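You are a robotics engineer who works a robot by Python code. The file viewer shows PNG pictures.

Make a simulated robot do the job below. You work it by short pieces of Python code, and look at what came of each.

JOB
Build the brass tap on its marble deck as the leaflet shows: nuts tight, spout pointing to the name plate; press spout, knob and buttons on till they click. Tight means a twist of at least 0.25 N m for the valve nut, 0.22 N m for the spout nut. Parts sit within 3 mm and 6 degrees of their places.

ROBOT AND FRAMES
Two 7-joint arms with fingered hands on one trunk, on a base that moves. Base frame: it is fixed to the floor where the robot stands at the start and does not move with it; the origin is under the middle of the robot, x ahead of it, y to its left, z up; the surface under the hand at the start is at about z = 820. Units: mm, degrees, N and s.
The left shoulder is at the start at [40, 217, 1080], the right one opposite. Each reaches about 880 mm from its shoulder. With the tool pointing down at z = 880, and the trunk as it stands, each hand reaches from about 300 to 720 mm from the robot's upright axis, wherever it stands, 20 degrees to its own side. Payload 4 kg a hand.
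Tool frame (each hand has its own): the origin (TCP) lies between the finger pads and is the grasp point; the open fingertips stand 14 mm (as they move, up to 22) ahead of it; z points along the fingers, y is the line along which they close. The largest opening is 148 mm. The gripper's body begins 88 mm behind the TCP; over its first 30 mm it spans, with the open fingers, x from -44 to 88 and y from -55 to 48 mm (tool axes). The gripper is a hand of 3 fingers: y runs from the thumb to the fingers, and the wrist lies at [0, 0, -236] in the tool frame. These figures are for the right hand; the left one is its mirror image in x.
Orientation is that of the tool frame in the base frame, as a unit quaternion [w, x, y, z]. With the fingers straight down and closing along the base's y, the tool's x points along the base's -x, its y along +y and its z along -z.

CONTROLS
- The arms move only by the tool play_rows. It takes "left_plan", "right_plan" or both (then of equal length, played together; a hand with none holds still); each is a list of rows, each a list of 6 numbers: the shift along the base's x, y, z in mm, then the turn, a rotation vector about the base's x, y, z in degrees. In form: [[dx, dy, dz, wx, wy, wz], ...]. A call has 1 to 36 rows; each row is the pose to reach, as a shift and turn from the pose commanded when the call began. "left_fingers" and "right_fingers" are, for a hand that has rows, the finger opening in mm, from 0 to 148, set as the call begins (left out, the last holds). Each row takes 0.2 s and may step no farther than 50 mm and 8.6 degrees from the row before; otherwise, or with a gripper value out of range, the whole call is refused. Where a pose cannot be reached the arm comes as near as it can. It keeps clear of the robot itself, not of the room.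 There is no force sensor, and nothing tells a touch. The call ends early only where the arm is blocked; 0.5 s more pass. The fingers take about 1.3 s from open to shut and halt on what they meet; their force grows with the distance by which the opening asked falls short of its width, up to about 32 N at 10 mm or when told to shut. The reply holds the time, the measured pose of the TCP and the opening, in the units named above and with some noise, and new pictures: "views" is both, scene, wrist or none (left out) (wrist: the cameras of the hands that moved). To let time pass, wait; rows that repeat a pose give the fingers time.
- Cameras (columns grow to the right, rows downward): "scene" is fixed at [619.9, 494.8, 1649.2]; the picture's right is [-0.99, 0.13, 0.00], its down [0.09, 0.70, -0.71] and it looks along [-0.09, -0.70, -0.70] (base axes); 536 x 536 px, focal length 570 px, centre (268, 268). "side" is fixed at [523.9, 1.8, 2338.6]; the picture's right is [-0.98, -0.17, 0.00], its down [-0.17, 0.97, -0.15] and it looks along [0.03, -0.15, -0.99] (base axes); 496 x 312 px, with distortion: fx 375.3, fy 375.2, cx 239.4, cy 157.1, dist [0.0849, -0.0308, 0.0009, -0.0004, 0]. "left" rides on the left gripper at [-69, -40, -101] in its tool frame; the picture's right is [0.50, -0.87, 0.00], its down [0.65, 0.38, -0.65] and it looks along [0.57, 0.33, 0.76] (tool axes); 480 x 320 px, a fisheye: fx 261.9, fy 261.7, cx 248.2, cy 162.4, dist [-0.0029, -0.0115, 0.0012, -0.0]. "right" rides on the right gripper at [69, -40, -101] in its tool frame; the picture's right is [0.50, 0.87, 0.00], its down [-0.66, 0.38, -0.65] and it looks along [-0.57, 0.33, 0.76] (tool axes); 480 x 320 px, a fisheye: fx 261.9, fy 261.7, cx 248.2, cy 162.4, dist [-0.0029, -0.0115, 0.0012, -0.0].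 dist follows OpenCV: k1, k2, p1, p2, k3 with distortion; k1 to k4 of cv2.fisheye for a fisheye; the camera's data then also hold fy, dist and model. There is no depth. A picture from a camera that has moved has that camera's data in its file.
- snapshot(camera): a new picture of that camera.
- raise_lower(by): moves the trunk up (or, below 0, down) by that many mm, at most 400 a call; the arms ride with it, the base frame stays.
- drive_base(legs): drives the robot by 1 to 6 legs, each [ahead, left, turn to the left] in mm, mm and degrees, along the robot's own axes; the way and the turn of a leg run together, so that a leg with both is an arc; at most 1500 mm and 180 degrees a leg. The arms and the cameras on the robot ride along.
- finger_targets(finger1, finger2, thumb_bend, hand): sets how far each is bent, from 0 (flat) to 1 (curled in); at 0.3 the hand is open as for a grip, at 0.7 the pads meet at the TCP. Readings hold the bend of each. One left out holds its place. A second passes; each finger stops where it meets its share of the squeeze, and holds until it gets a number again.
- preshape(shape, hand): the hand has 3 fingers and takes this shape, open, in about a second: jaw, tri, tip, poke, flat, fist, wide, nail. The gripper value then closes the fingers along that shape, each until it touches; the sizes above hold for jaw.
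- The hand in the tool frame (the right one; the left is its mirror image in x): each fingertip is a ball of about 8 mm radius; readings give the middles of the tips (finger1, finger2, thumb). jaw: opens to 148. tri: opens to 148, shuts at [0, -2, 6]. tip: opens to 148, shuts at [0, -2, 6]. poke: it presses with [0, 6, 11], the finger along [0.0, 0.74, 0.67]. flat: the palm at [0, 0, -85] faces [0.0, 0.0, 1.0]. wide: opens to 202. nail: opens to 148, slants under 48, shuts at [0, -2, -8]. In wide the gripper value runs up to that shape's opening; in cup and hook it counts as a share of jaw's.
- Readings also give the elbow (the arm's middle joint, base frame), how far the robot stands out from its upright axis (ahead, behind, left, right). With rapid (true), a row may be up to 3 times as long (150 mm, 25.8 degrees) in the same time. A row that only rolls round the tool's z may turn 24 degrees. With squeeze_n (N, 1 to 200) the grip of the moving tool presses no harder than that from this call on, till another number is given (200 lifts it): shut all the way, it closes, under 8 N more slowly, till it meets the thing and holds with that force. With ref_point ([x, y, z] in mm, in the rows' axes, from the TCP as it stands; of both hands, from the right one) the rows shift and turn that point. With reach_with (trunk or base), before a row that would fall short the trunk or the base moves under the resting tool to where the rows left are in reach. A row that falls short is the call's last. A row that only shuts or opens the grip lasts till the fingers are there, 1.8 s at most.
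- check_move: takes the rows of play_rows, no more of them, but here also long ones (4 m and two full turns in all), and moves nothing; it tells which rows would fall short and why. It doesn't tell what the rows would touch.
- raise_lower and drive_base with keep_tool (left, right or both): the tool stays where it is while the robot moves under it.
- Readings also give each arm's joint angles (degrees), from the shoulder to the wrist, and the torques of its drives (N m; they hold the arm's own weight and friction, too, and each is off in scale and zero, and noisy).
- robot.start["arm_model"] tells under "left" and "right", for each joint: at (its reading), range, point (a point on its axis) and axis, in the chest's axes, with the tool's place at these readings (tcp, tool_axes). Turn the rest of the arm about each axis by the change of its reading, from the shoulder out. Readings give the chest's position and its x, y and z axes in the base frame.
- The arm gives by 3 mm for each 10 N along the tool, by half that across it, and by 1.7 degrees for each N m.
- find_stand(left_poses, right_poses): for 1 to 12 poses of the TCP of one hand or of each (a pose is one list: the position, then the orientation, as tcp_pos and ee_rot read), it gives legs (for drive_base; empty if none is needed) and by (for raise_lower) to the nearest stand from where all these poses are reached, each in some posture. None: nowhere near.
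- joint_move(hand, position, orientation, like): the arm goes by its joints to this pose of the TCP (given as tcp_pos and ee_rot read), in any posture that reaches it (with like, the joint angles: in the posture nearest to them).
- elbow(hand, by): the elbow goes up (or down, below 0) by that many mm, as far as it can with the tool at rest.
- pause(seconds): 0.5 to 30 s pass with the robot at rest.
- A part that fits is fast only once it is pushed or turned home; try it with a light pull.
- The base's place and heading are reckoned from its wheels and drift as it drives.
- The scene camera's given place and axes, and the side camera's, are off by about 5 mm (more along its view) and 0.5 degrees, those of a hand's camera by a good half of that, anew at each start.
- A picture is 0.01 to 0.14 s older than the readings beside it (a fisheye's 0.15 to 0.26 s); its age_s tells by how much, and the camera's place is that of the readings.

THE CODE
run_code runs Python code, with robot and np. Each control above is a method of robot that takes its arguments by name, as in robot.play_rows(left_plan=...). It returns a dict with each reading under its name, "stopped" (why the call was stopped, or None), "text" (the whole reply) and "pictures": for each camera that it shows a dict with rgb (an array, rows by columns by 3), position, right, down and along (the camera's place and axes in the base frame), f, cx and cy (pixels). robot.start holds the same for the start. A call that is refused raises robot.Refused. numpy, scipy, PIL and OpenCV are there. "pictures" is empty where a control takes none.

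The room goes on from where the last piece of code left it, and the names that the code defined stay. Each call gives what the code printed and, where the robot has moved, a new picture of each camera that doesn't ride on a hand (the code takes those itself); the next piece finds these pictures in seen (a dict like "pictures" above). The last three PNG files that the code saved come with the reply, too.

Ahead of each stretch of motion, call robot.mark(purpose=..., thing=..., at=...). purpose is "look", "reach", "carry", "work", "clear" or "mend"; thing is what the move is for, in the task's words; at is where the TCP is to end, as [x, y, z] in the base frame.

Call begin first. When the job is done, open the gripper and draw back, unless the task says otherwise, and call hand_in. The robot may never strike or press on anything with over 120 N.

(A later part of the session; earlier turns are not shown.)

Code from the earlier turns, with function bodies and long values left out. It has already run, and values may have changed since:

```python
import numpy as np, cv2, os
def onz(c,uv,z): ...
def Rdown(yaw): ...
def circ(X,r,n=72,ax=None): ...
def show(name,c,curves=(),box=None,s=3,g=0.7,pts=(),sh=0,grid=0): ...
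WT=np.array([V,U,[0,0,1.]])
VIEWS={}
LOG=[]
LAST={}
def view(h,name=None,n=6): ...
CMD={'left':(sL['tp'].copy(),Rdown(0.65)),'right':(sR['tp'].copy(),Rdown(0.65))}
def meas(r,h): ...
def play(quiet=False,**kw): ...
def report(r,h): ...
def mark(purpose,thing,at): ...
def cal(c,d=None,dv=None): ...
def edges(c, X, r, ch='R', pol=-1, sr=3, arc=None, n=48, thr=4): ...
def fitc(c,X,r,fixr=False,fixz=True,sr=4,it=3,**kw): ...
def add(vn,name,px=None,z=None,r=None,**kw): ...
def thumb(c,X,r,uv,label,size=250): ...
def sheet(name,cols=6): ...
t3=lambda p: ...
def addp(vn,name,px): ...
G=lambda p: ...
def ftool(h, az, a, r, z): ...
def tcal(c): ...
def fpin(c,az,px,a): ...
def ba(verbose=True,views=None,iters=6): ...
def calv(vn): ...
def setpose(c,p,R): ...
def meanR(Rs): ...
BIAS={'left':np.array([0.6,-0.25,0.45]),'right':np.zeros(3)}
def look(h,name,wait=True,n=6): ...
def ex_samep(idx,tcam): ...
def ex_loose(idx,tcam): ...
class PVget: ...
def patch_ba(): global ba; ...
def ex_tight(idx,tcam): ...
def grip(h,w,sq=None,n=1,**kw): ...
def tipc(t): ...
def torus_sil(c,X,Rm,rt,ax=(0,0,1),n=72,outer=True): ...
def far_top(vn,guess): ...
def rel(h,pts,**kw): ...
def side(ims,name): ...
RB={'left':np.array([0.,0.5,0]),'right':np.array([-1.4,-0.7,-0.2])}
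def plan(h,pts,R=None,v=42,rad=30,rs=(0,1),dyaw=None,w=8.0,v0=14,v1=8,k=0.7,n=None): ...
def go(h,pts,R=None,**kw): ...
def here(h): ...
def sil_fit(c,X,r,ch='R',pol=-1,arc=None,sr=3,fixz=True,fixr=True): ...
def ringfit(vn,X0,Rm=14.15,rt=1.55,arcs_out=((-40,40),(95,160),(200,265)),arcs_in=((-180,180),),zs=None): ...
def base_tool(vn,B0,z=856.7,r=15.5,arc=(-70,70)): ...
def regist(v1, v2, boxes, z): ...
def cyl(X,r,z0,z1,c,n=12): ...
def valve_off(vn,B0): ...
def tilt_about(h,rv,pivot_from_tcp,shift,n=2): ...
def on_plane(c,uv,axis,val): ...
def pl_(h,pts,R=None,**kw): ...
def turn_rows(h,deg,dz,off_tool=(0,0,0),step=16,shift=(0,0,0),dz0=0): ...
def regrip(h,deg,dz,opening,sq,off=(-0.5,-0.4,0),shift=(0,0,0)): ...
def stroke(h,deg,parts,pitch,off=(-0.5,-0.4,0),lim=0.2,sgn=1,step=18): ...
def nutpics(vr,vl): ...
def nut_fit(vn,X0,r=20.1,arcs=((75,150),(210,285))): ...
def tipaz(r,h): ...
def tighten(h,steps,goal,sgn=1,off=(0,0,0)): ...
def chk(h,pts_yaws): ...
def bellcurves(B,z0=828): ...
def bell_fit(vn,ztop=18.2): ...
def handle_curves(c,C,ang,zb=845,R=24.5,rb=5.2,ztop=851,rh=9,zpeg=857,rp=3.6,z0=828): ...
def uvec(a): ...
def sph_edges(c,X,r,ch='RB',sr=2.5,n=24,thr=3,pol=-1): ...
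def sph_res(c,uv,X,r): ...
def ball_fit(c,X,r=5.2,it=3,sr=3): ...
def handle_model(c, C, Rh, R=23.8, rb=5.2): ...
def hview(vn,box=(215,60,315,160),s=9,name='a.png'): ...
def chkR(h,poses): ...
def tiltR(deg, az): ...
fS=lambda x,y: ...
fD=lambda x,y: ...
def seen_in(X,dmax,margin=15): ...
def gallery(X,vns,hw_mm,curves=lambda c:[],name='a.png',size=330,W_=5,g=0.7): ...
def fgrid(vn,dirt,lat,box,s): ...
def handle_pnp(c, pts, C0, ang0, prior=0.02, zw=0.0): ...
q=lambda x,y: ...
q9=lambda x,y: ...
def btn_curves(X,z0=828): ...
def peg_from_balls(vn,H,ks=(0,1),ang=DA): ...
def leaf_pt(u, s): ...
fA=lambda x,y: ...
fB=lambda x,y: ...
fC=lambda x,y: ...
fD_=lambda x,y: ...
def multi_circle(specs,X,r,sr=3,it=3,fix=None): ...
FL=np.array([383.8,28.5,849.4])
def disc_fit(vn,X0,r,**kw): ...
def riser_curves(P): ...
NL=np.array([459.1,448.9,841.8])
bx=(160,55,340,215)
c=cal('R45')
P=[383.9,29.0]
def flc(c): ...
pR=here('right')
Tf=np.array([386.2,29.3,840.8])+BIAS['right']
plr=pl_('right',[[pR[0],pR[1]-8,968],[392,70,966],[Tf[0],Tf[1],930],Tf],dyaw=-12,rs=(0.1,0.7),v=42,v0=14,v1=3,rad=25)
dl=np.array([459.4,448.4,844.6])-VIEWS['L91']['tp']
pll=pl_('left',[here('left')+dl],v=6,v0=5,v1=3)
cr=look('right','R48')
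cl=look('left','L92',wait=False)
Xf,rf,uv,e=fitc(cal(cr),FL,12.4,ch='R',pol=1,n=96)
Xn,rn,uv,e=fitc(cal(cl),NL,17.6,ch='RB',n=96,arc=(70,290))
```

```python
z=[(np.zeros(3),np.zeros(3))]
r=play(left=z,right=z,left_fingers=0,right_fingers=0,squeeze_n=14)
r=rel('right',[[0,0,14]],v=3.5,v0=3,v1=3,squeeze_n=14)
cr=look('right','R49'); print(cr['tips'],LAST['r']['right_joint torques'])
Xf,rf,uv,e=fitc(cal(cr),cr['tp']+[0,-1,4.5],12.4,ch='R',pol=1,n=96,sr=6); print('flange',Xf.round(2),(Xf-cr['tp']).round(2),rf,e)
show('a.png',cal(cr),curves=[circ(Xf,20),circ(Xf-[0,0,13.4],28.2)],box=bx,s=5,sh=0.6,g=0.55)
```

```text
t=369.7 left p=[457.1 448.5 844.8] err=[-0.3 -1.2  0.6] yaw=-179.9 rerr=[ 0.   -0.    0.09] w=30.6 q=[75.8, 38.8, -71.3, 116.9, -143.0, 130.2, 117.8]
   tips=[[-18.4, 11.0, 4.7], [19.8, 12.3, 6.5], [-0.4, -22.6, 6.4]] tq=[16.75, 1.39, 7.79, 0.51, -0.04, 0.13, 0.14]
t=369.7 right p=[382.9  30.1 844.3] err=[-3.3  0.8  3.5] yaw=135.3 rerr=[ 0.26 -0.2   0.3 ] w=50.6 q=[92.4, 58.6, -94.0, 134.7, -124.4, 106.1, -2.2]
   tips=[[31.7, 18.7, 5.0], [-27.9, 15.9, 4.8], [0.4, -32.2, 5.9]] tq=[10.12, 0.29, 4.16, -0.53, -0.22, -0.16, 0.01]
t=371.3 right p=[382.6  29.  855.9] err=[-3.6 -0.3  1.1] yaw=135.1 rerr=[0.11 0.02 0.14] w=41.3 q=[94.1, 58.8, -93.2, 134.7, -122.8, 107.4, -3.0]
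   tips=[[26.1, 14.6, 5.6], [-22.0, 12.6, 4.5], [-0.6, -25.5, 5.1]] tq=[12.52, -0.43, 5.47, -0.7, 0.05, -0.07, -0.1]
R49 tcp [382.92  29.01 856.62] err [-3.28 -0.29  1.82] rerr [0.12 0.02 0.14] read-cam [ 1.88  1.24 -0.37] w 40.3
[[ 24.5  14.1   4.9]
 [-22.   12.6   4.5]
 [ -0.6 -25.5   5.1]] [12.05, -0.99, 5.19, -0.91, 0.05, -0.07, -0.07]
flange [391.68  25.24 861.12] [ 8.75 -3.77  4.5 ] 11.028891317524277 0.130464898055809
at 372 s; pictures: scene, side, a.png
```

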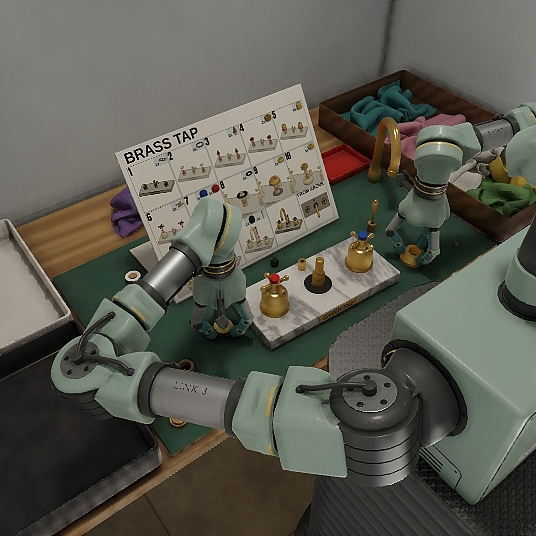

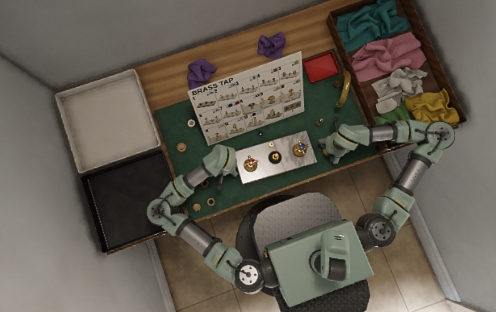

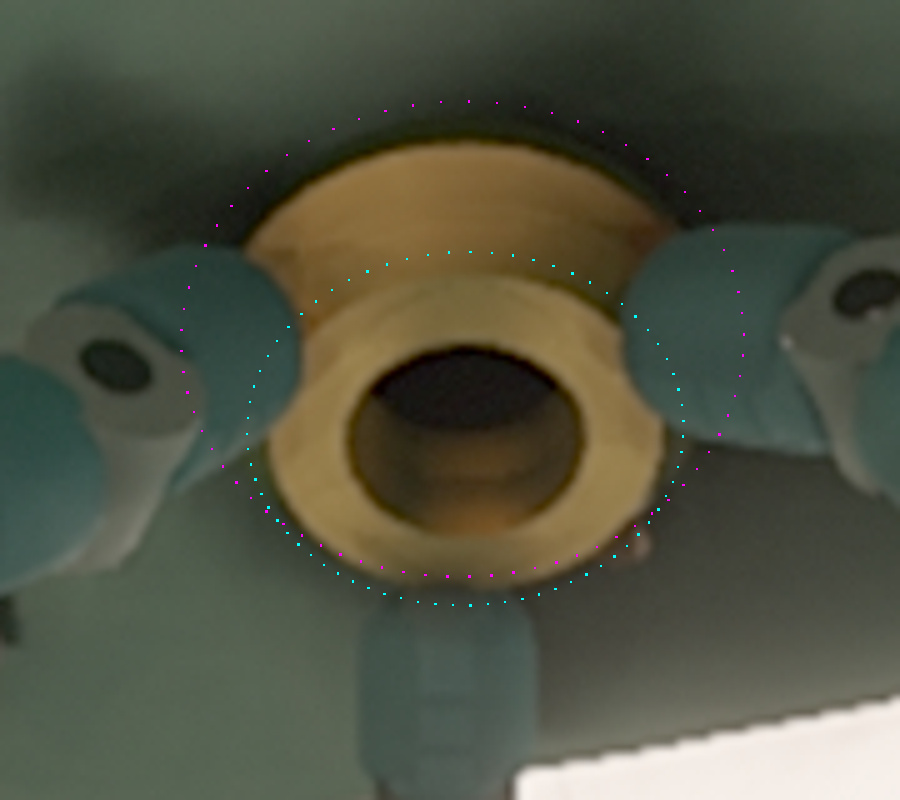

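```python
p0=CMD['right'][0]; print(p0)
tgt=np.array([386.4,28.0,837.0])+BIAS['right']
pl=[(np.zeros(3),np.zeros(3))]+pl_('right',[tgt],v=5,v0=5,v1=3)
r=play(right=pl,right_fingers=62,squeeze_n=200)
print([ (meas(r,'right')[0]+meas(r,'right')[1]@np.array(t)).round(1) for t in r['right_fingertips']])
r=grip('right',40,200,n=3)
print([ (meas(r,'right')[0]+meas(r,'right')[1]@np.array(t)).round(1) for t in r['right_fingertips']],r['right_bend'])
cr=look('right','R50'); print(cr['tips'],LAST['r']['right_joint torques'])
Xf,rf,uv,e=fitc(cal(cr),FL,12.4,ch='R',pol=1,n=96,sr=6); print('flange',Xf.round(2),(Xf-cr['tp']).round(2),rf,e)
show('a.png',cal(cr),curves=[circ(Xf,20),circ(Xf-[0,0,13.4],28.2)],box=(140,55,360,235),s=5,sh=0.6,g=0.55)
```

```text
[386.2  29.3 854.8]
t=374.4 right p=[383.6  28.4 842.7] err=[-2.8  0.4  5.7] yaw=135.1 rerr=[ 0.14 -0.21  0.14] w=62.4 q=[92.3, 59.0, -94.0, 134.5, -124.5, 106.1, -2.7]
   tips=[[33.5, 19.0, 4.8], [-33.7, 18.9, 5.2], [-0.1, -38.9, 6.0]] tq=[8.47, -0.98, 2.54, -0.79, -0.12, -0.22, -0.11]
[array([394. ,  -8.7, 837.8]), array([346.4,  38.8, 837.4]), array([411. ,  56. , 836.9])]
t=375.6 right p=[383.9  26.7 843. ] err=[-2.5 -1.3  6. ] yaw=135.0 rerr=[ 0.27 -0.31  0.04] w=54.5 q=[92.1, 59.1, -93.9, 134.5, -124.7, 105.8, -2.6]
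   tips=[[28.0, 16.3, 3.8], [-28.2, 15.6, 4.4], [0.0, -31.3, 3.3]] tq=[8.61, -0.36, 2.96, -0.37, 0.17, 0.07, -0.1]
[array([392.2,  -4.6, 839.1]), array([352.9,  35.7, 838.5]), array([406. ,  48.9, 839.9])] [0.58, 0.58, 0.56]
R50 tcp [384.58  27.26 843.73] err [-1.82 -0.74  6.73] rerr [ 0.02 -0.22 -0.  ] read-cam [ 1.37  0.37 -0.72] w 54.5
[[ 27.4  15.9   3.5]
 [-28.2  15.6   4.4]
 [  0.  -31.3   3.3]] [9.13, -0.43, 2.74, -0.81, -0.03, 0.05, -0.09]
flange [383.17  27.11 849.4 ] [-1.41 -0.15  5.67] 12.511977463514894 0.11293340001630808
at 376 s; pictures: scene, side, a.png
```

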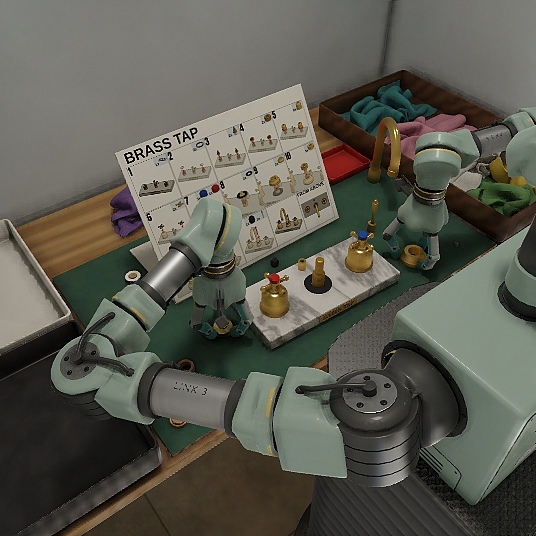

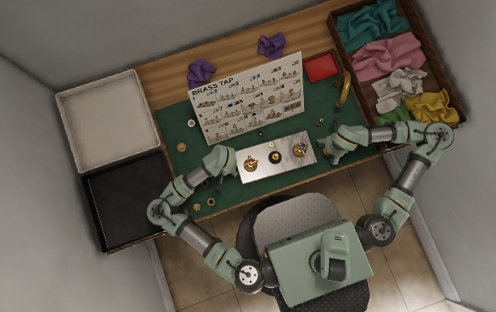

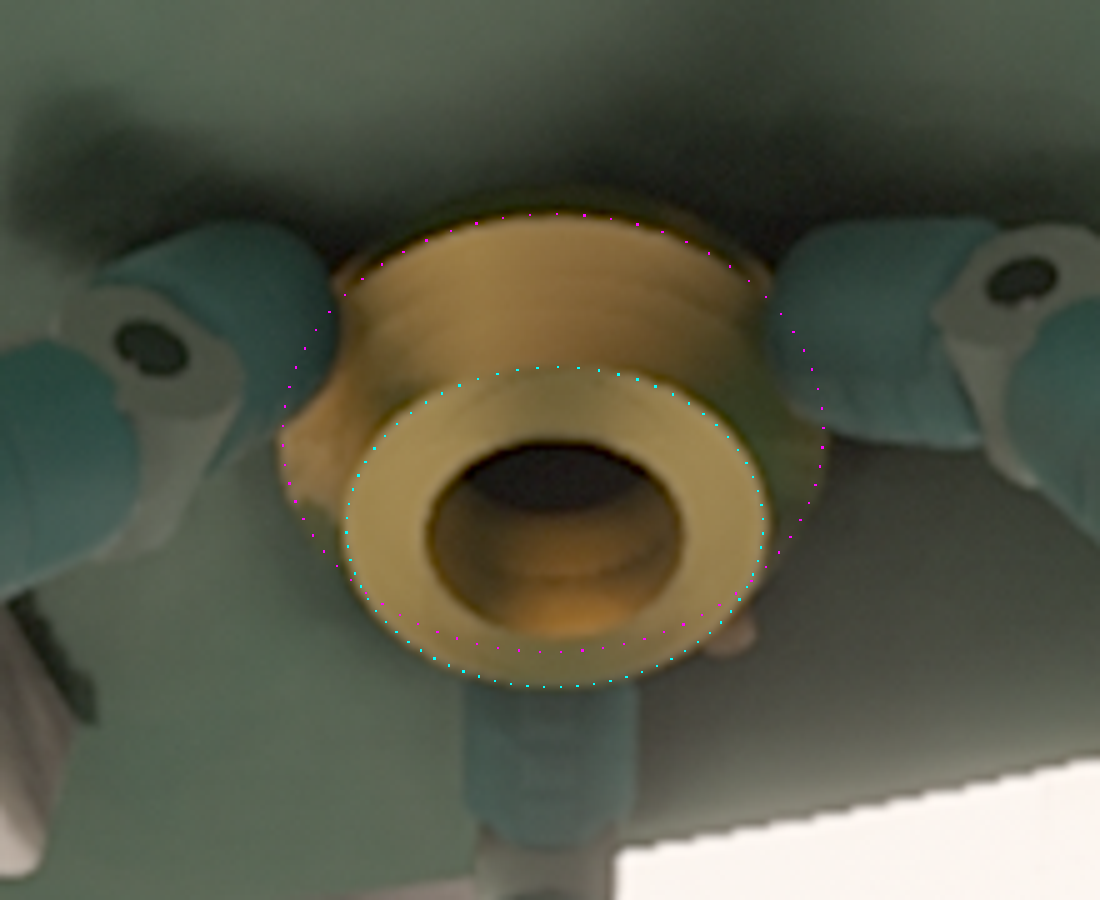

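```python
FL0=np.array([383.2,27.1,849.4])
mark('carry','flange',[384.5,27.3,860])
pl=[(np.array([0,0,z]),np.zeros(3)) for z in (2.5,5,7.5,10,13,16,20)]
r=play(right=pl,squeeze_n=200)
print(r['right_fingertips'],r['right_width'])
c=look('right','R51')
print(c['tips'],c['w'])
for z in (849.4,855,860,863):
    X,rr,uv,e=fitc(cal('R51'),[FL0[0],FL0[1],z],12.4,ch='R',pol=1); print(z,X.round(1),round(rr,2),len(uv),round(e,2))
show('a.png',cal('R51'),s=2.5)
```

```text
t=378.1 right p=[382.1  25.8 861. ] err=[-4.3 -2.2  4. ] yaw=135.0 rerr=[-0.1  -0.13  0.04] w=83.5 q=[94.6, 58.9, -92.9, 134.5, -122.6, 108.3, -3.7]
   tips=[[19.7, 10.5, 4.7], [-21.7, 12.6, 5.4], [0.2, -21.5, 2.4]] tq=[9.47, -0.86, 4.31, -0.67, -0.11, -0.17, -0.03]
[[19.7, 10.5, 4.7], [-21.7, 12.6, 5.4], [0.2, -21.5, 2.4]] 83.5
R51 tcp [383.13  27.68 859.16] err [-3.27 -0.32  2.16] rerr [-0.1  -0.04  0.02] read-cam [ 2.22 -0.4  -0.93] w 43.5
[[ 24.4  13.7   6.7]
 [-25.4  13.8   6.1]
 [  0.4 -28.4   4.5]] 43.5
849.4 [383.2  27.1 849.4] 12.4 0 9
855 [383.2  27.1 855. ] 12.4 2 9
860 [379.4  28.5 860. ] 12.69 5 0.44
863 [380.6  28.4 863. ] 12.45 5 0.27
at 379 s; pictures: scene, side, a.png
```

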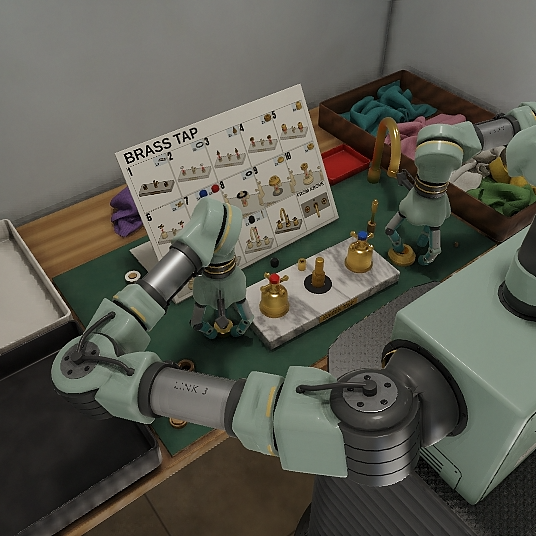

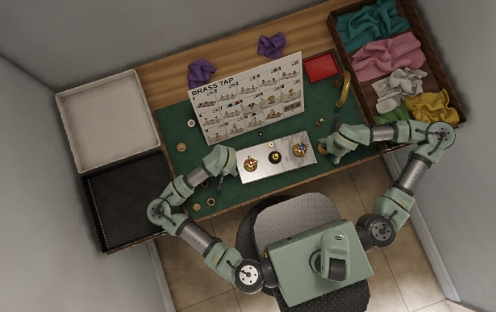

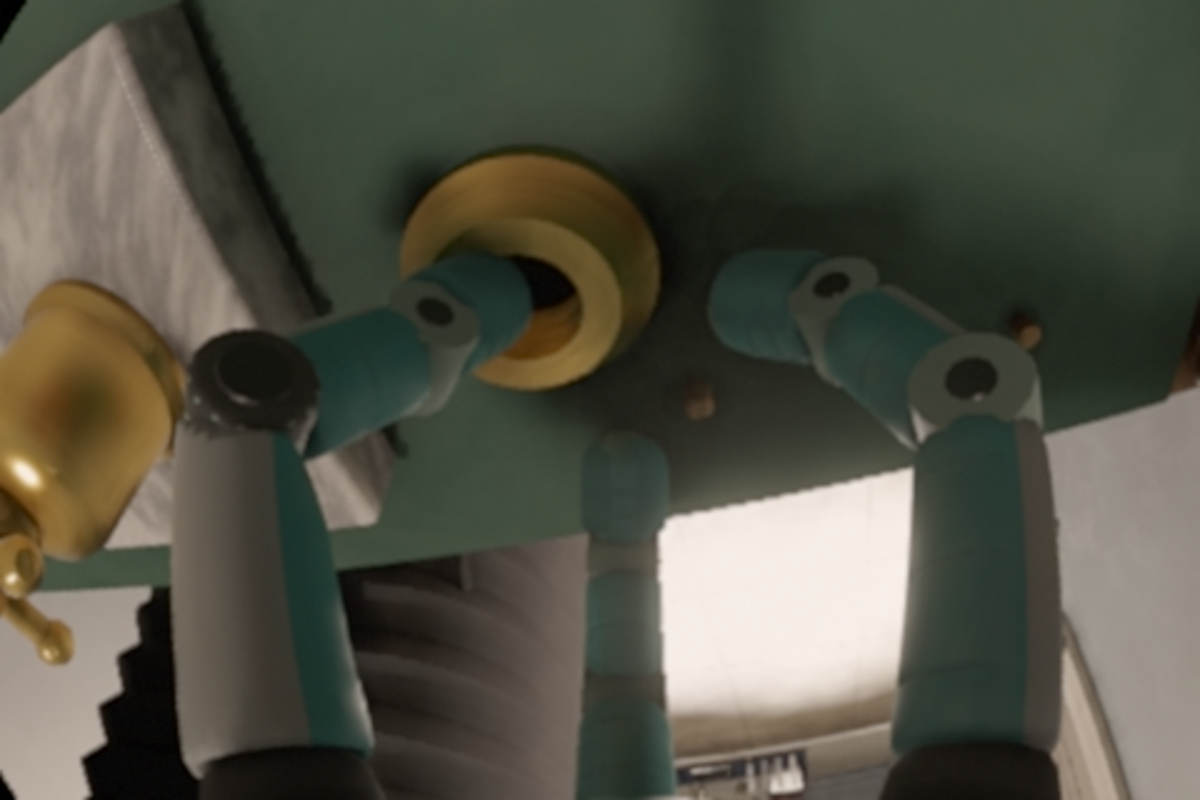

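```python
c=cal('R51')
X0=onz(c,np.array([535/2.5,285/2.5]),849.4); print(X0)
c2=view('scene','S14'); c3=view('side','D2')
X,rr,uv,e=fitc(c,X0,20,ch='R',pol=-1,sr=6); print(X.round(1),rr,len(uv),e)
```

```text
[404.342  40.037 849.4  ]
[399.4  44.4 849.4] 19.84418077959147 28 0.28527683859213254
at 379 s; pictures: none, as the robot has not moved
```

```python
FLN=X.copy()
cv=lambda c:[circ(FLN,20),circ(FLN,12.4),circ([FLN[0],FLN[1],836],28.2),circ([FLN[0],FLN[1],829],28.2)]
gallery(FLN-[0,0,8],['R51','S14','D2'],55,curves=cv,name='a.png',size=600,W_=3)
print([k for k in VIEWS])
print(seen_in(FL0,250))
```

```text
['L1', 'R1', 'S1', 'S0', 'L2', 'L3', 'R2', 'L4', 'L5', 'L6', 'S2', 'L7', 'L8', 'L9', 'L10', 'L11', 'L12', 'L13', 'L14', 'L15', 'R3', 'L16', 'R4', 'L17', 'L18', 'L19', 'R5', 'L20', 'L21', 'L22', 'R6', 'L23', 'R7', 'L24', 'R8', 'L25', 'R9', 'L26', 'R10', 'L27', 'L28', 'R11', 'L29', 'R12', 'L30', 'R13', 'R14', 'L31', 'R15', 'L32', 'R16', 'L33', 'R17', 'L34', 'R18', 'L35', 'R19', 'L36', 'R20', 'L37', 'R21', 'L38', 'R22', 'L39', 'R23', 'L40', 'R24', 'L41', 'S3', 'R25', 'S4', 'R26', 'R27', 'R28', 'R29', 'S5', 'R30', 'R31', 'R32', 'R33', 'R34', 'R35', 'R36', 'S6', 'R37', 'L42', 'R38', 'L43', 'L44', 'S7', 'L45', 'L46', 'R39', 'L47', 'R40', 'L48', 'R41', 'L49', 'L50', 'R42', 'S8', 'L51', 'S9', 'L52', 'L53', 'S10', 'D1', 'L54', 'L55', 'L56', 'L57', 'S11', 'L58', 'L59', 'L60', 'S12', 'R43', 'L61', 'L62', 'L63', 'L64', 'L65', 'L66', 'L67', 'L68', 'L69', 'L70', 'L71', 'L72', 'L73', 'L74', 'L75', 'L76', 'L77', 'L78', 'L79', 'L80', 'L81', 'L82', 'L83', 'R44', 'L84', 'R45', 'L85', 'R46', 'L86', 'L87', 'L88', 'L89', 'L90', 'R47', 'L91', 'S13', 'R48', 'L92', 'R49', 'R50', 'R51', 'S14', 'D2']
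[(125, 'R45', 40), (125, 'R48', 39), (125, 'R50', 40), (126, 'R46', 40), (134, 'R49', 36), (137, 'R51', 36), (151, 'R44', 31), (203, 'R30', 45), (224, 'R34', 49), (234, 'R33', 46), (244, 'R38', 64), (247, 'L17', 54), (248, 'L19', 54), (249, 'L18', 54)]
at 379 s; pictures: a.png
```

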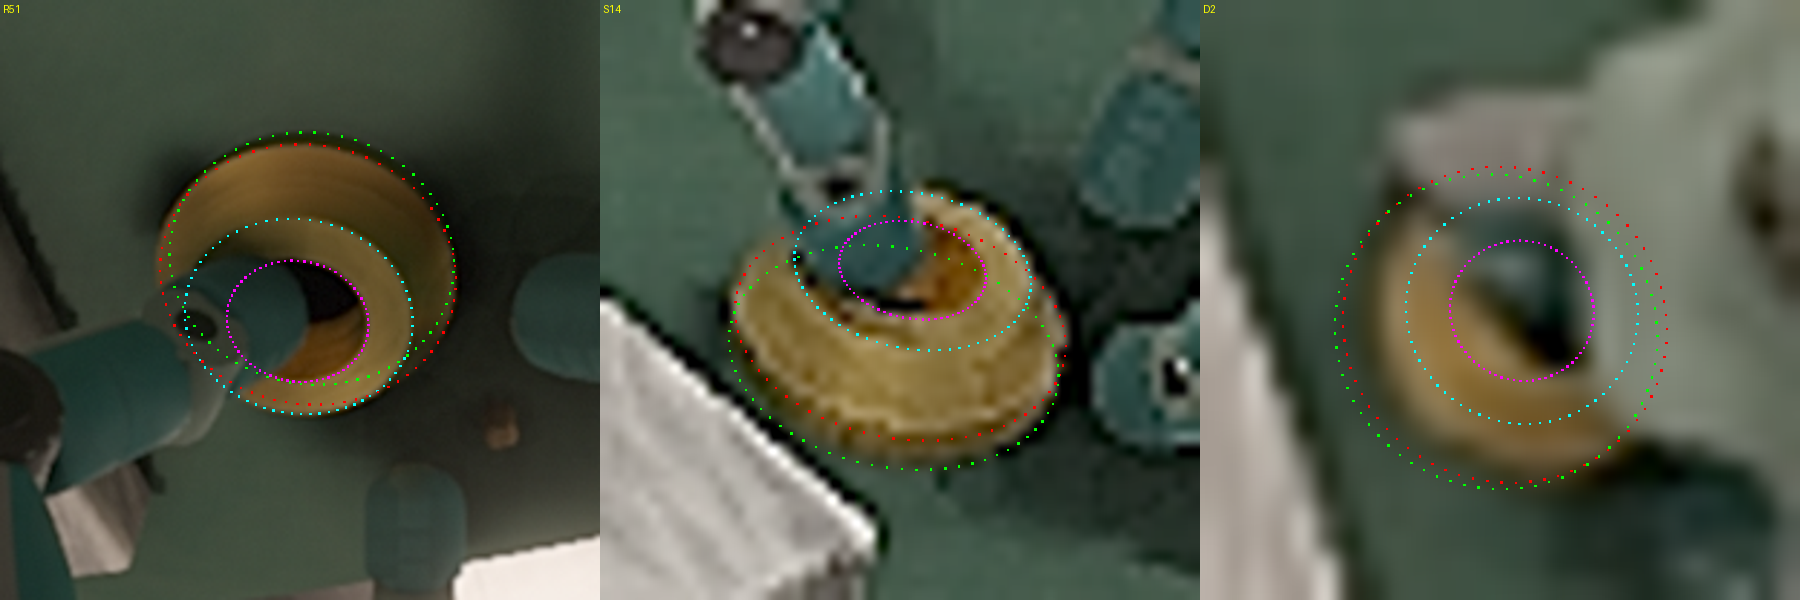

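```python
for r in LOG[-22:]:
    p,R=meas(r,'right'); t=np.array(r['right_fingertips']); tw=p-RB['right']+t@R.T
    print(round(r['time'],1) if 'time' in r else '', (p-RB['right']).round(1), 'w',r['right_width'],'tipz',tw[:,2].round(1),'rho',np.hypot(t[:,0],t[:,1]).round(1),'tq',r['right_joint torques'][:2])
print([k for k in LOG[-1].keys()])
print(robot.start['arm_model']['right'])
gallery(np.array([345,40,829.]),['S14','D2','R51','R44','R49','R30'],90,curves=lambda c:[np.array([[v,u,829] for u in np.arange(-60,160,3)]) for v in (345,335,325,315)],name='a.png',size=560,W_=3)
```

```text
328.0 [ 398.9 -116.   959.2] w 59.3 tipz [953.6 953.5 952.9] rho [38.  38.1 38.1] tq [9.7, -3.61]
329.8 [ 398.8 -116.1  959.1] w 59.3 tipz [953.5 953.4 952.8] rho [38.  38.1 38.1] tq [9.86, -4.18]
331.5 [ 398.9 -116.   959.1] w 59.3 tipz [953.5 953.4 952.8] rho [38.  38.1 38.1] tq [9.55, -4.34]
332.8 [ 398.8 -116.1  959.1] w 59.3 tipz [953.5 953.4 952.8] rho [38.  38.1 38.1] tq [9.72, -4.08]
334.2 [ 399.1 -115.4  962. ] w 59.3 tipz [956.3 956.4 955.7] rho [38.  38.1 38.1] tq [9.24, -4.53]
336.2 [ 399.6 -115.5  962. ] w 59.3 tipz [956.4 956.3 955.7] rho [38.  38.1 38.1] tq [9.27, -3.88]
341.1 [383.4  28.6 876.7] w 66.8 tipz [870.7 870.5 870.4] rho [42.3 42.  42.2] tq [12.42, -0.25]
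343.4 [385.  28. 844.] w 67.1 tipz [837.9 837.4 837.7] rho [42.3 41.6 42.2] tq [11.56, -0.44]
344.9 [385.6  28.  843.9] w 54.4 tipz [838.1 837.8 838.2] rho [34.6 36.7 33.9] tq [11.54, -0.34]
346.2 [386.9  28.5 844.1] w 50.4 tipz [838.  838.3 838.3] rho [33.4 33.5 31.9] tq [11.39, 0.32]
348.1 [386.9  28.6 844.1] w 50.6 tipz [838.1 838.3 838.4] rho [33.4 33.5 31.2] tq [11.37, 0.08]
352.8 [387.   28.  844.1] w 50.6 tipz [839.5 838.2 838.5] rho [33.2 33.5 31.2] tq [11.09, 0.74]
354.6 [386.9  27.9 844.1] w 50.6 tipz [839.5 838.3 838.4] rho [33.2 33.5 31.2] tq [10.97, 0.53]
356.6 [386.9  27.9 844.2] w 50.6 tipz [839.7 838.3 838.5] rho [33.2 33.5 31.2] tq [10.57, 0.58]
358.2 [386.9  27.9 844.2] w 50.6 tipz [839.6 838.4 838.5] rho [33.2 33.5 31.2] tq [10.94, 0.65]
363.6 [426.3 251.8 951.4] w 0.0 tipz [945.6 944.9 945.2] rho [7.6 7.7 4.7] tq [17.32, 0.28]
367.5 [384.   30.3 844.8] w 67.7 tipz [838.8 839.  838.2] rho [42.2 41.6 42. ] tq [10.47, -0.57]
369.7 [384.3  30.8 844.5] w 50.6 tipz [839.4 839.6 838.8] rho [36.8 32.1 32.2] tq [10.12, 0.29]
371.3 [384.   29.7 856.1] w 41.3 tipz [850.4 851.6 851. ] rho [29.9 25.4 25.5] tq [12.52, -0.43]
374.4 [385.   29.1 842.9] w 62.4 tipz [838.  837.6 837.1] rho [38.5 38.6 38.9] tq [8.47, -0.98]
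375.6 [385.3  27.4 843.2] w 54.5 tipz [839.3 838.7 840.1] rho [32.4 32.2 31.3] tq [8.61, -0.36]
378.1 [383.5  26.5 861.2] w 83.5 tipz [856.6 855.7 858.8] rho [22.3 25.1 21.5] tq [9.47, -0.86]
['stopped', 'text', 'time', 'left_tcp_pos', 'left_ee_rot', 'left_width', 'left_shape', 'left_bend', 'left_fingertips', 'left_joint angles', 'left_joint torques', 'left_elbow', 'right_tcp_pos', 'right_ee_rot', 'right_width', 'right_shape', 'right_bend', 'right_fingertips', 'right_joint angles', 'right_joint torques', 'right_elbow', "right joints allow a turn about the tool's z of", 'trunk travel left (down, up)', 'robot x, y, heading', 'stands out', 'chest position', 'chest axes', 'pictures']
{'at': [112.02, 33.98, -89.13, 93.98, -115.75, 126.85, 107.11], 'range': [[-66.0, 170.0], [-23.0, 147.0], [-147.0, 147.0], [2.0, 144.0], [-164.0, 164.0], [-164.0, 164.0], [-172.0, 172.0]], 'point': [[34.8, -146.7, 1.0], [34.8, -216.9, 0.9], [118.9, -278.1, 35.4], [330.4, -396.1, 122.6], [395.1, -334.2, 150.6], [481.4, -170.6, 189.1], [481.8, -170.6, 134.1]], 'axis': [[0.0, -1.0, -0.0003], [0.3794, 0.0003, -0.9252], [0.7672, -0.5591, 0.3144], [-0.3872, -0.0129, 0.9219], [0.4568, 0.8659, 0.204], [-0.2505, 0.828, -0.5017], [0.0083, 0.0007, -1.0]], 'slides': [False, False, False, False, False, False, False], 'tcp': [483.3, -170.5, -46.5], 'tool_axes': [[-1.0, 0.0001, -0.0083], [0.0001, 1.0, 0.0007], [0.0083, 0.0007, -1.0]]}
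at 379 s; pictures: a.png
```

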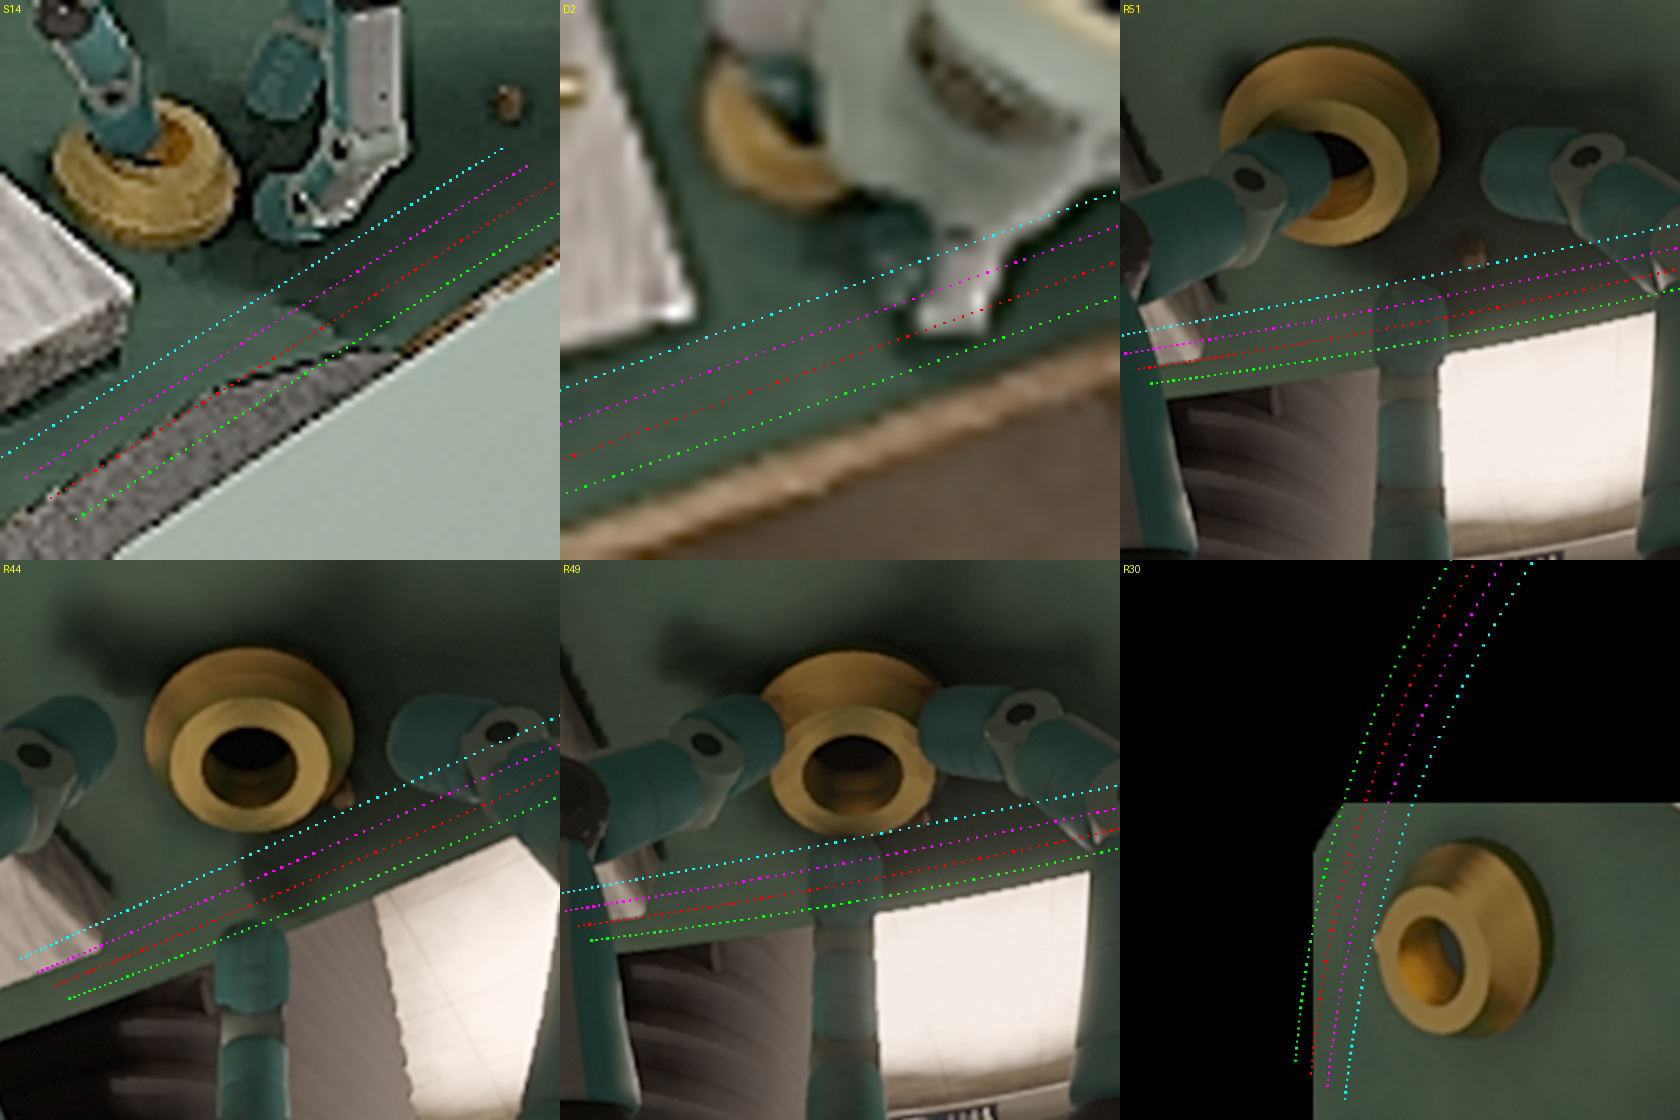

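```python
print(LAST['r']['right_shape'],LAST['r']['left_shape'])
mark('mend','flange',[FLN[0],FLN[1],888])
p=here('right')
r=go('right',[[p[0],p[1],p[2]+14],[FLN[0],FLN[1],888]],Rdown(115),v=90,rad=8,rs=0.25,squeeze_n=5)
r=robot.preshape(shape='nail',hand='right'); LAST['r']=r; LOG.append(r); report(r,'right')
r=go('right',[[FLN[0],FLN[1],872]],Rdown(115),f=66,v=25,squeeze_n=5)
c=look('right','R52'); print(c['tips'],LAST['r']['right_bend'])
show('a.png',cal('R52'),s=3,sh=0.5)
```

```text
jaw jaw
Traceback (most recent call last):
  File "code186", line 4, in <module>
    r=go('right',[[p[0],p[1],p[2]+14],[FLN[0],FLN[1],888]],Rdown(115),v=90,rad=8,rs=0.25,squeeze_n=5)
  File "code46", line 19, in go
    return play(**{h:plan(h,pts,R,**pk)},**kw)
                     ~~~~^^^^^^^^^^^^^^
  File "code46", line 10, in plan
    inr=(ss>=rs[0]*Lp)&(ss<=rs[1]*Lp); sp=np.where(inr,np.minimum(sp,w*Lp*(rs[1]-rs[0])/ang),sp)
             ~~^^^
TypeError: 'float' object is not subscriptable
at 379 s; pictures: none, as the robot has not moved
```

```python
r=go('right',[[p[0],p[1],p[2]+14],[FLN[0],FLN[1],888]],Rdown(115),v=70,rad=8,rs=(0.3,1.0),squeeze_n=5)
r=robot.preshape(shape='nail',hand='right'); LAST['r']=r; LOG.append(r); report(r,'right')
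r=go('right',[[FLN[0],FLN[1],872]],Rdown(115),f=66,v=25,squeeze_n=5)
c=look('right','R52'); print(c['tips'],LAST['r']['right_bend'])
show('a.png',cal('R52'),s=3,sh=0.5)
```

```text
t=380.3 right p=[397.6  43.5 888.4] err=[-3.  -1.5  1.8] yaw=115.0 rerr=[0.   0.11 0.02] w=40.4 q=[95.6, 55.0, -88.1, 131.3, -120.8, 113.4, 14.8]
   tips=[[24.4, 13.7, 6.7], [-24.3, 15.4, 6.2], [0.4, -27.8, 5.4]] tq=[12.81, -1.06, 5.82, -1.54, -0.03, 0.09, -0.01]
t=381.2 right p=[397.5  43.4 888.3] err=[-3.1 -1.6  1.7] yaw=115.0 rerr=[0.   0.11 0.02] w=140.8 q=[95.6, 55.1, -88.1, 131.3, -120.8, 113.4, 14.7]
   tips=[[69.8, 40.1, 6.0], [-70.4, 41.1, 7.4], [0.5, -81.7, 6.2]] tq=[13.44, -0.23, 5.68, -1.1, -0.02, -0.03, -0.07]
t=382.2 right p=[397.   43.7 872.2] err=[-3.6 -1.3  1.6] yaw=115.0 rerr=[0.   0.11 0.02] w=109.6 q=[93.5, 55.2, -88.9, 131.6, -122.5, 111.8, 15.6]
   tips=[[48.3, 28.8, 6.9], [-51.4, 27.8, 6.3], [0.1, -62.8, 5.8]] tq=[12.82, -0.03, 5.71, -0.8, -0.02, -0.03, -0.07]
R52 tcp [397.56  44.24 872.39] err [-3.01 -0.69  1.79] rerr [ 0.03  0.09 -0.05] read-cam [ 1.45 -0.02  0.18] w 68.4
[[ 32.8  18.8   2.7]
 [-33.8  18.7   2.5]
 [  0.5 -45.5   5.1]] [0.54, 0.54, 0.49]
at 383 s; pictures: scene, side, a.png
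```

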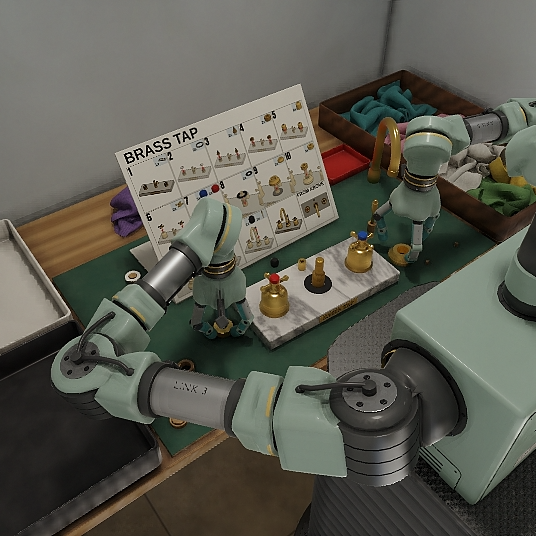

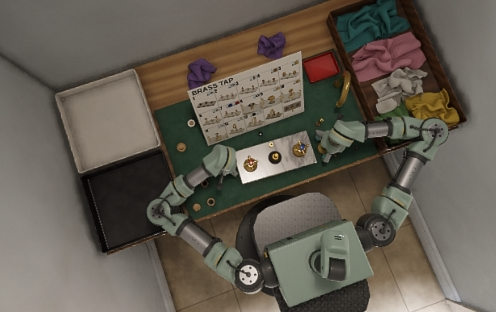

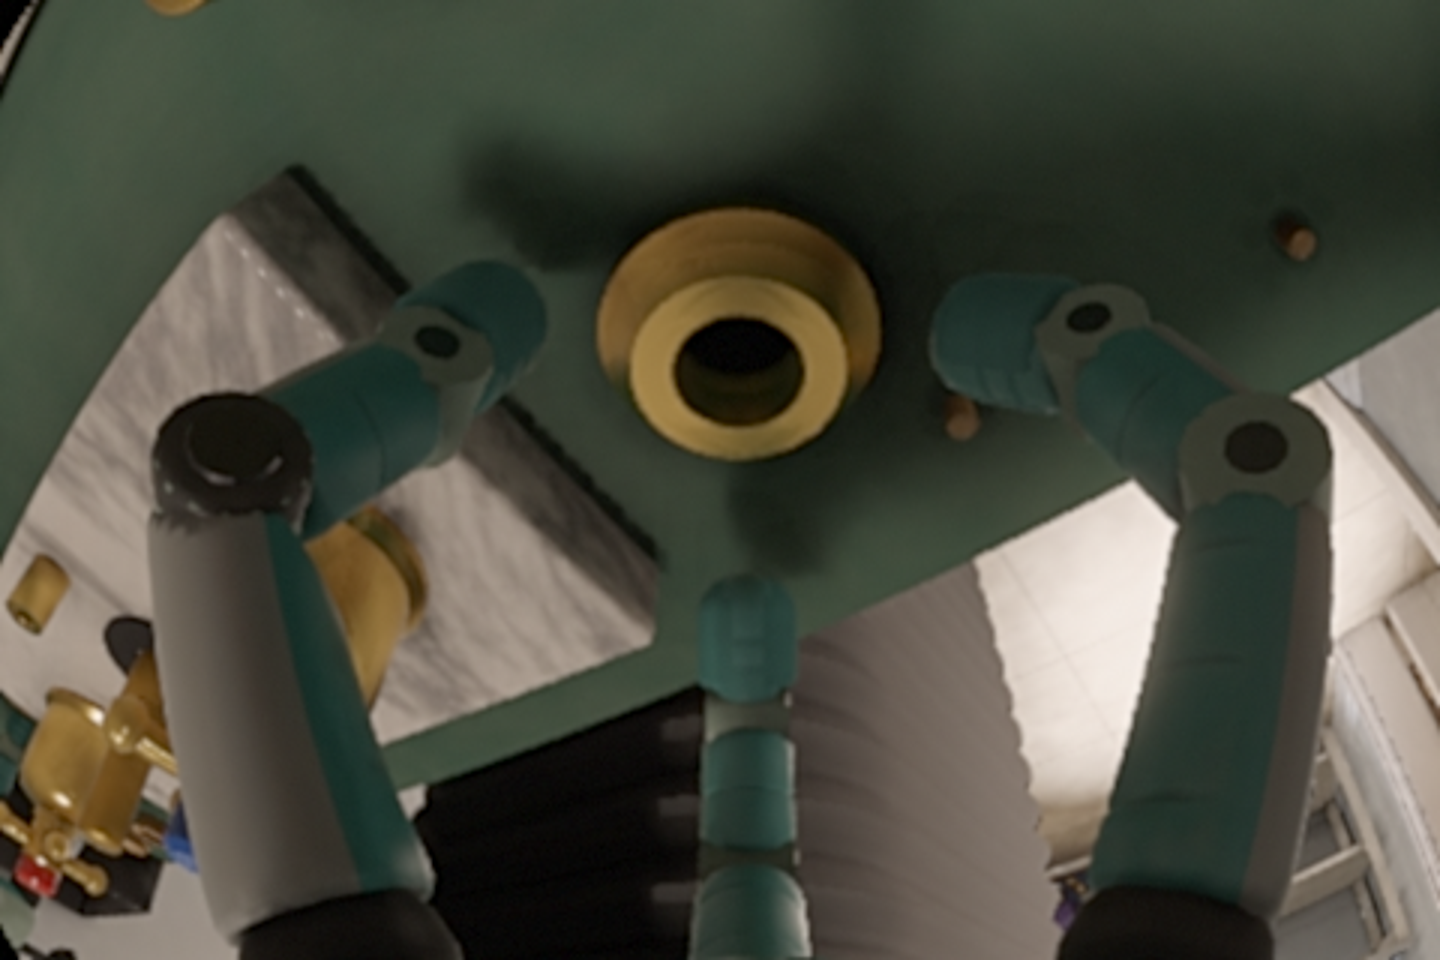

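```python
c=cal('R52')
X,rr,uv,e=fitc(c,FLN,20,ch='R',pol=-1,sr=3); print(X.round(1),round(rr,2),len(uv),round(e,2))
X2,rr,uv,e=fitc(c,FLN,12.4,ch='R',pol=1,sr=3); print(X2.round(1),round(rr,2),len(uv),round(e,2))
FLN=(X+X2)/2
s=robot.snapshot(camera='right'); print([k for k in s.keys()]); print(s.get('right_fingertips'),s.get('right_width'),s.get('right_bend'))
print(c['tp'],CMD['right'][0],BIAS['right'])
```

```text
[400.7  44.2 849.4] 20.08 48 0.15
[400.7  44.2 849.4] 12.25 48 0.1
['stopped', 'text', 'taken', 'pictures']
None None None
[397.558  44.237 872.392] [400.571  44.927 870.6  ] [-1.2 -0.5  1.4]
at 383 s; pictures: none, as the robot has not moved
```

```python
mark('mend','flange',[399,43.5,841])
BIAS['right']=np.array([-2.0,-0.6,1.6])
r=go('right',[[399.0,43.5,846.5]],Rdown(115),v=14,v0=8,v1=5,squeeze_n=5)
c=look('right','R53'); print(c['tips'],LAST['r']['right_bend'])
X,rr,uv,e=fitc(cal('R53'),FLN,12.4,ch='R',pol=1,sr=3); print(X.round(1),round(rr,2),len(uv),round(e,2))
tw=c['tp']+c['tips']@c['tR'].T; print(tw.round(1), np.hypot(*(tw-X)[:,:2].T).round(1))
show('a.png',cal('R53'),s=3,sh=0.5)
```

```text
t=384.4 right p=[397.1  42.3 845.8] err=[-3.9 -1.8  0.9] yaw=115.0 rerr=[0.   0.11 0.02] w=66.2 q=[90.0, 55.4, -90.3, 131.7, -125.5, 109.1, 16.8]
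   tips=[[35.6, 20.1, 1.8], [-34.9, 20.4, 1.8], [0.6, -41.6, 2.6]] tq=[12.63, -0.25, 5.5, -0.3, -0.1, -0.1, -0.03]
R53 tcp [397.6   43.73 846.43] err [-3.4  -0.37  1.53] rerr [0.03 0.13 0.04] read-cam [ 1.35 -0.89 -0.71] w 66.2
[[ 35.6  20.1   1.8]
 [-34.9  20.4   1.8]
 [  0.6 -41.6   2.6]] [0.53, 0.53, 0.48]
[399.6  44.5 849.4] 12.38 44 0.13
[[394.5   3.  844.6]
 [364.3  66.7 844.7]
 [435.5  60.8 843.8]] [41.9 41.7 39.4]
at 385 s; pictures: scene, side, a.png
```

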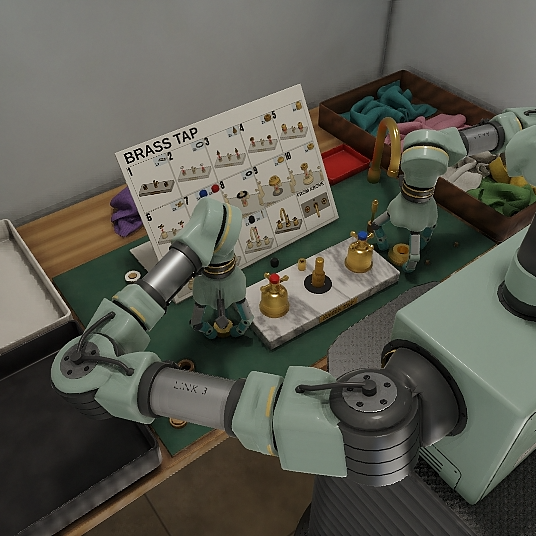

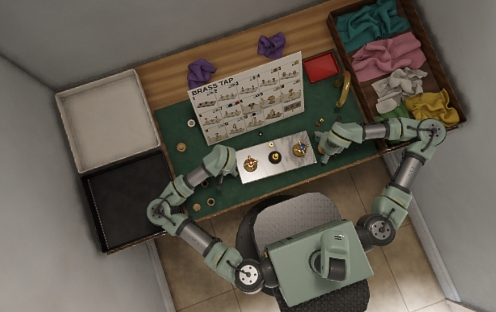

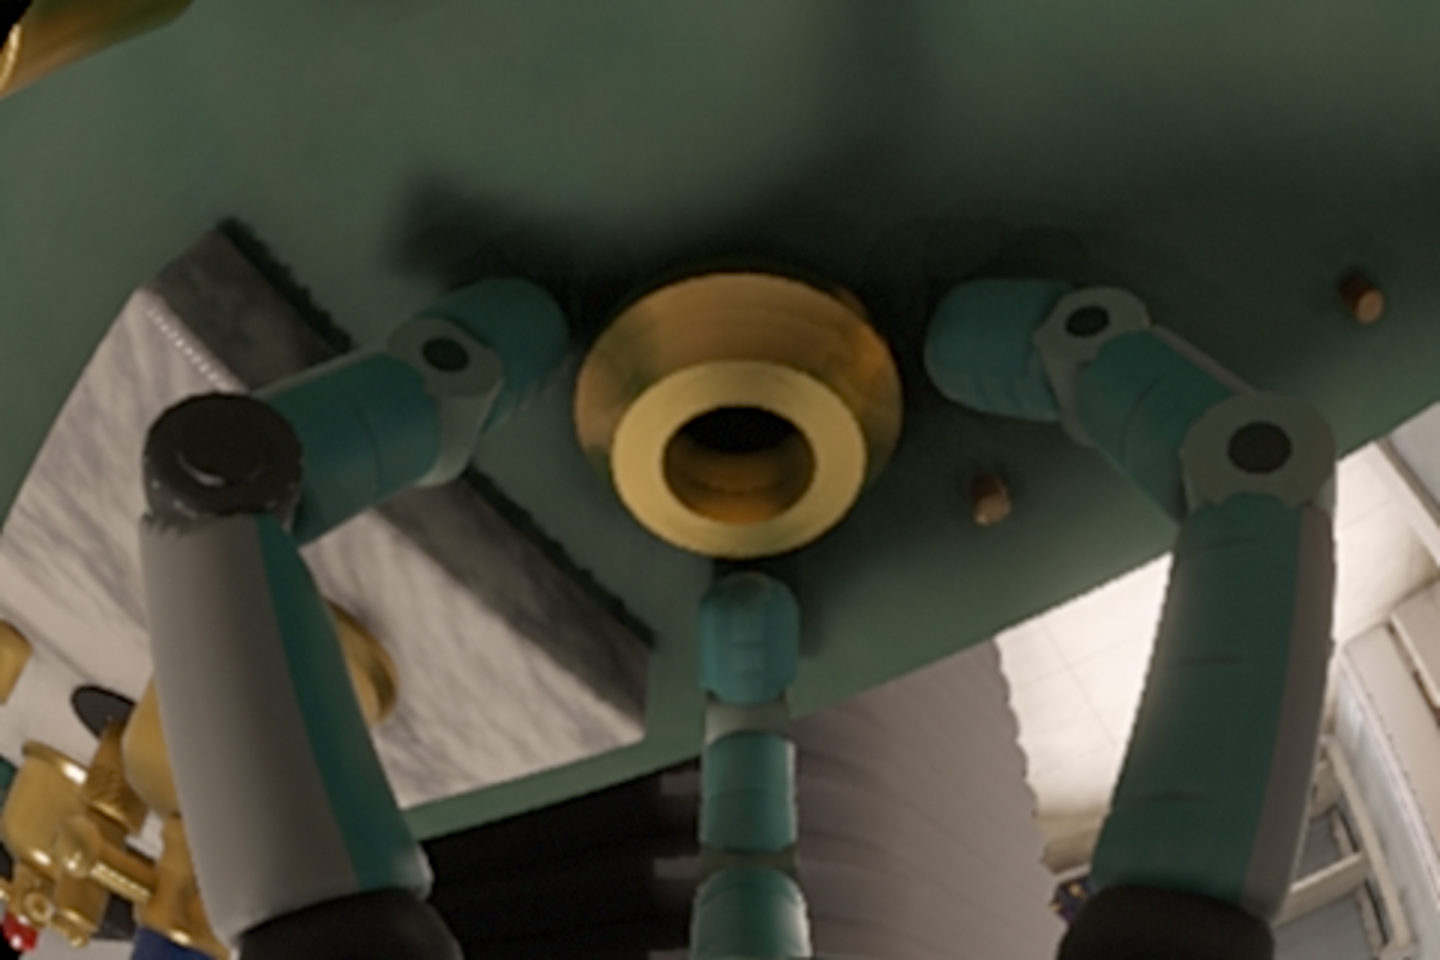

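```python
mark('mend','flange',[399.5,44.4,836])
r=rel('right',[[1.6,0.7,-3],[1.6,0.7,-11.5]],f=60,v=4,v0=4,v1=3,rad=1,squeeze_n=5)
c=look('right','R54'); print(c['tips'],LAST['r']['right_bend'],LAST['r']['right_joint torques'])
X,rr,uv,e=fitc(cal('R54'),FLN,12.4,ch='R',pol=1,sr=4); print(X.round(1),round(rr,2),len(uv),round(e,2))
tw=c['tp']+c['tips']@c['tR'].T; print(tw.round(1), np.hypot(*(tw-X)[:,:2].T).round(1))
show('a.png',cal('R54'),s=5,sh=0.5,box=(100,60,400,260),g=0.55)
```

```text
t=386.3 right p=[400.1  45.1 836.9] err=[-2.5  0.3  3.5] yaw=114.9 rerr=[-0.   -0.11 -0.08] w=59.0 q=[88.7, 55.1, -90.8, 131.3, -126.8, 107.9, 17.3]
   tips=[[30.2, 16.8, -0.9], [-28.5, 15.6, -1.8], [-0.2, -35.6, -2.7]] tq=[10.9, -0.05, 4.17, -0.43, 0.15, 0.19, -0.09]
R54 tcp [401.38  45.31 836.78] err [-1.22  0.51  3.38] rerr [ 0.12 -0.13  0.17] read-cam [ 0.44  0.89 -0.14] w 57.7
[[ 30.4  18.3  -2.1]
 [-30.4  17.5  -1.9]
 [  0.4 -35.9  -2.2]] [0.57, 0.57, 0.47] [11.4, -0.01, 4.2, -0.53, 0.18, 0.16, -0.07]
[401.7  45.6 849.4] 12.42 41 0.12
[[397.7  10.  838.8]
 [372.6  65.4 838.7]
 [434.   60.2 839.1]] [35.8 35.2 35.5]
at 387 s; pictures: scene, side, a.png
```

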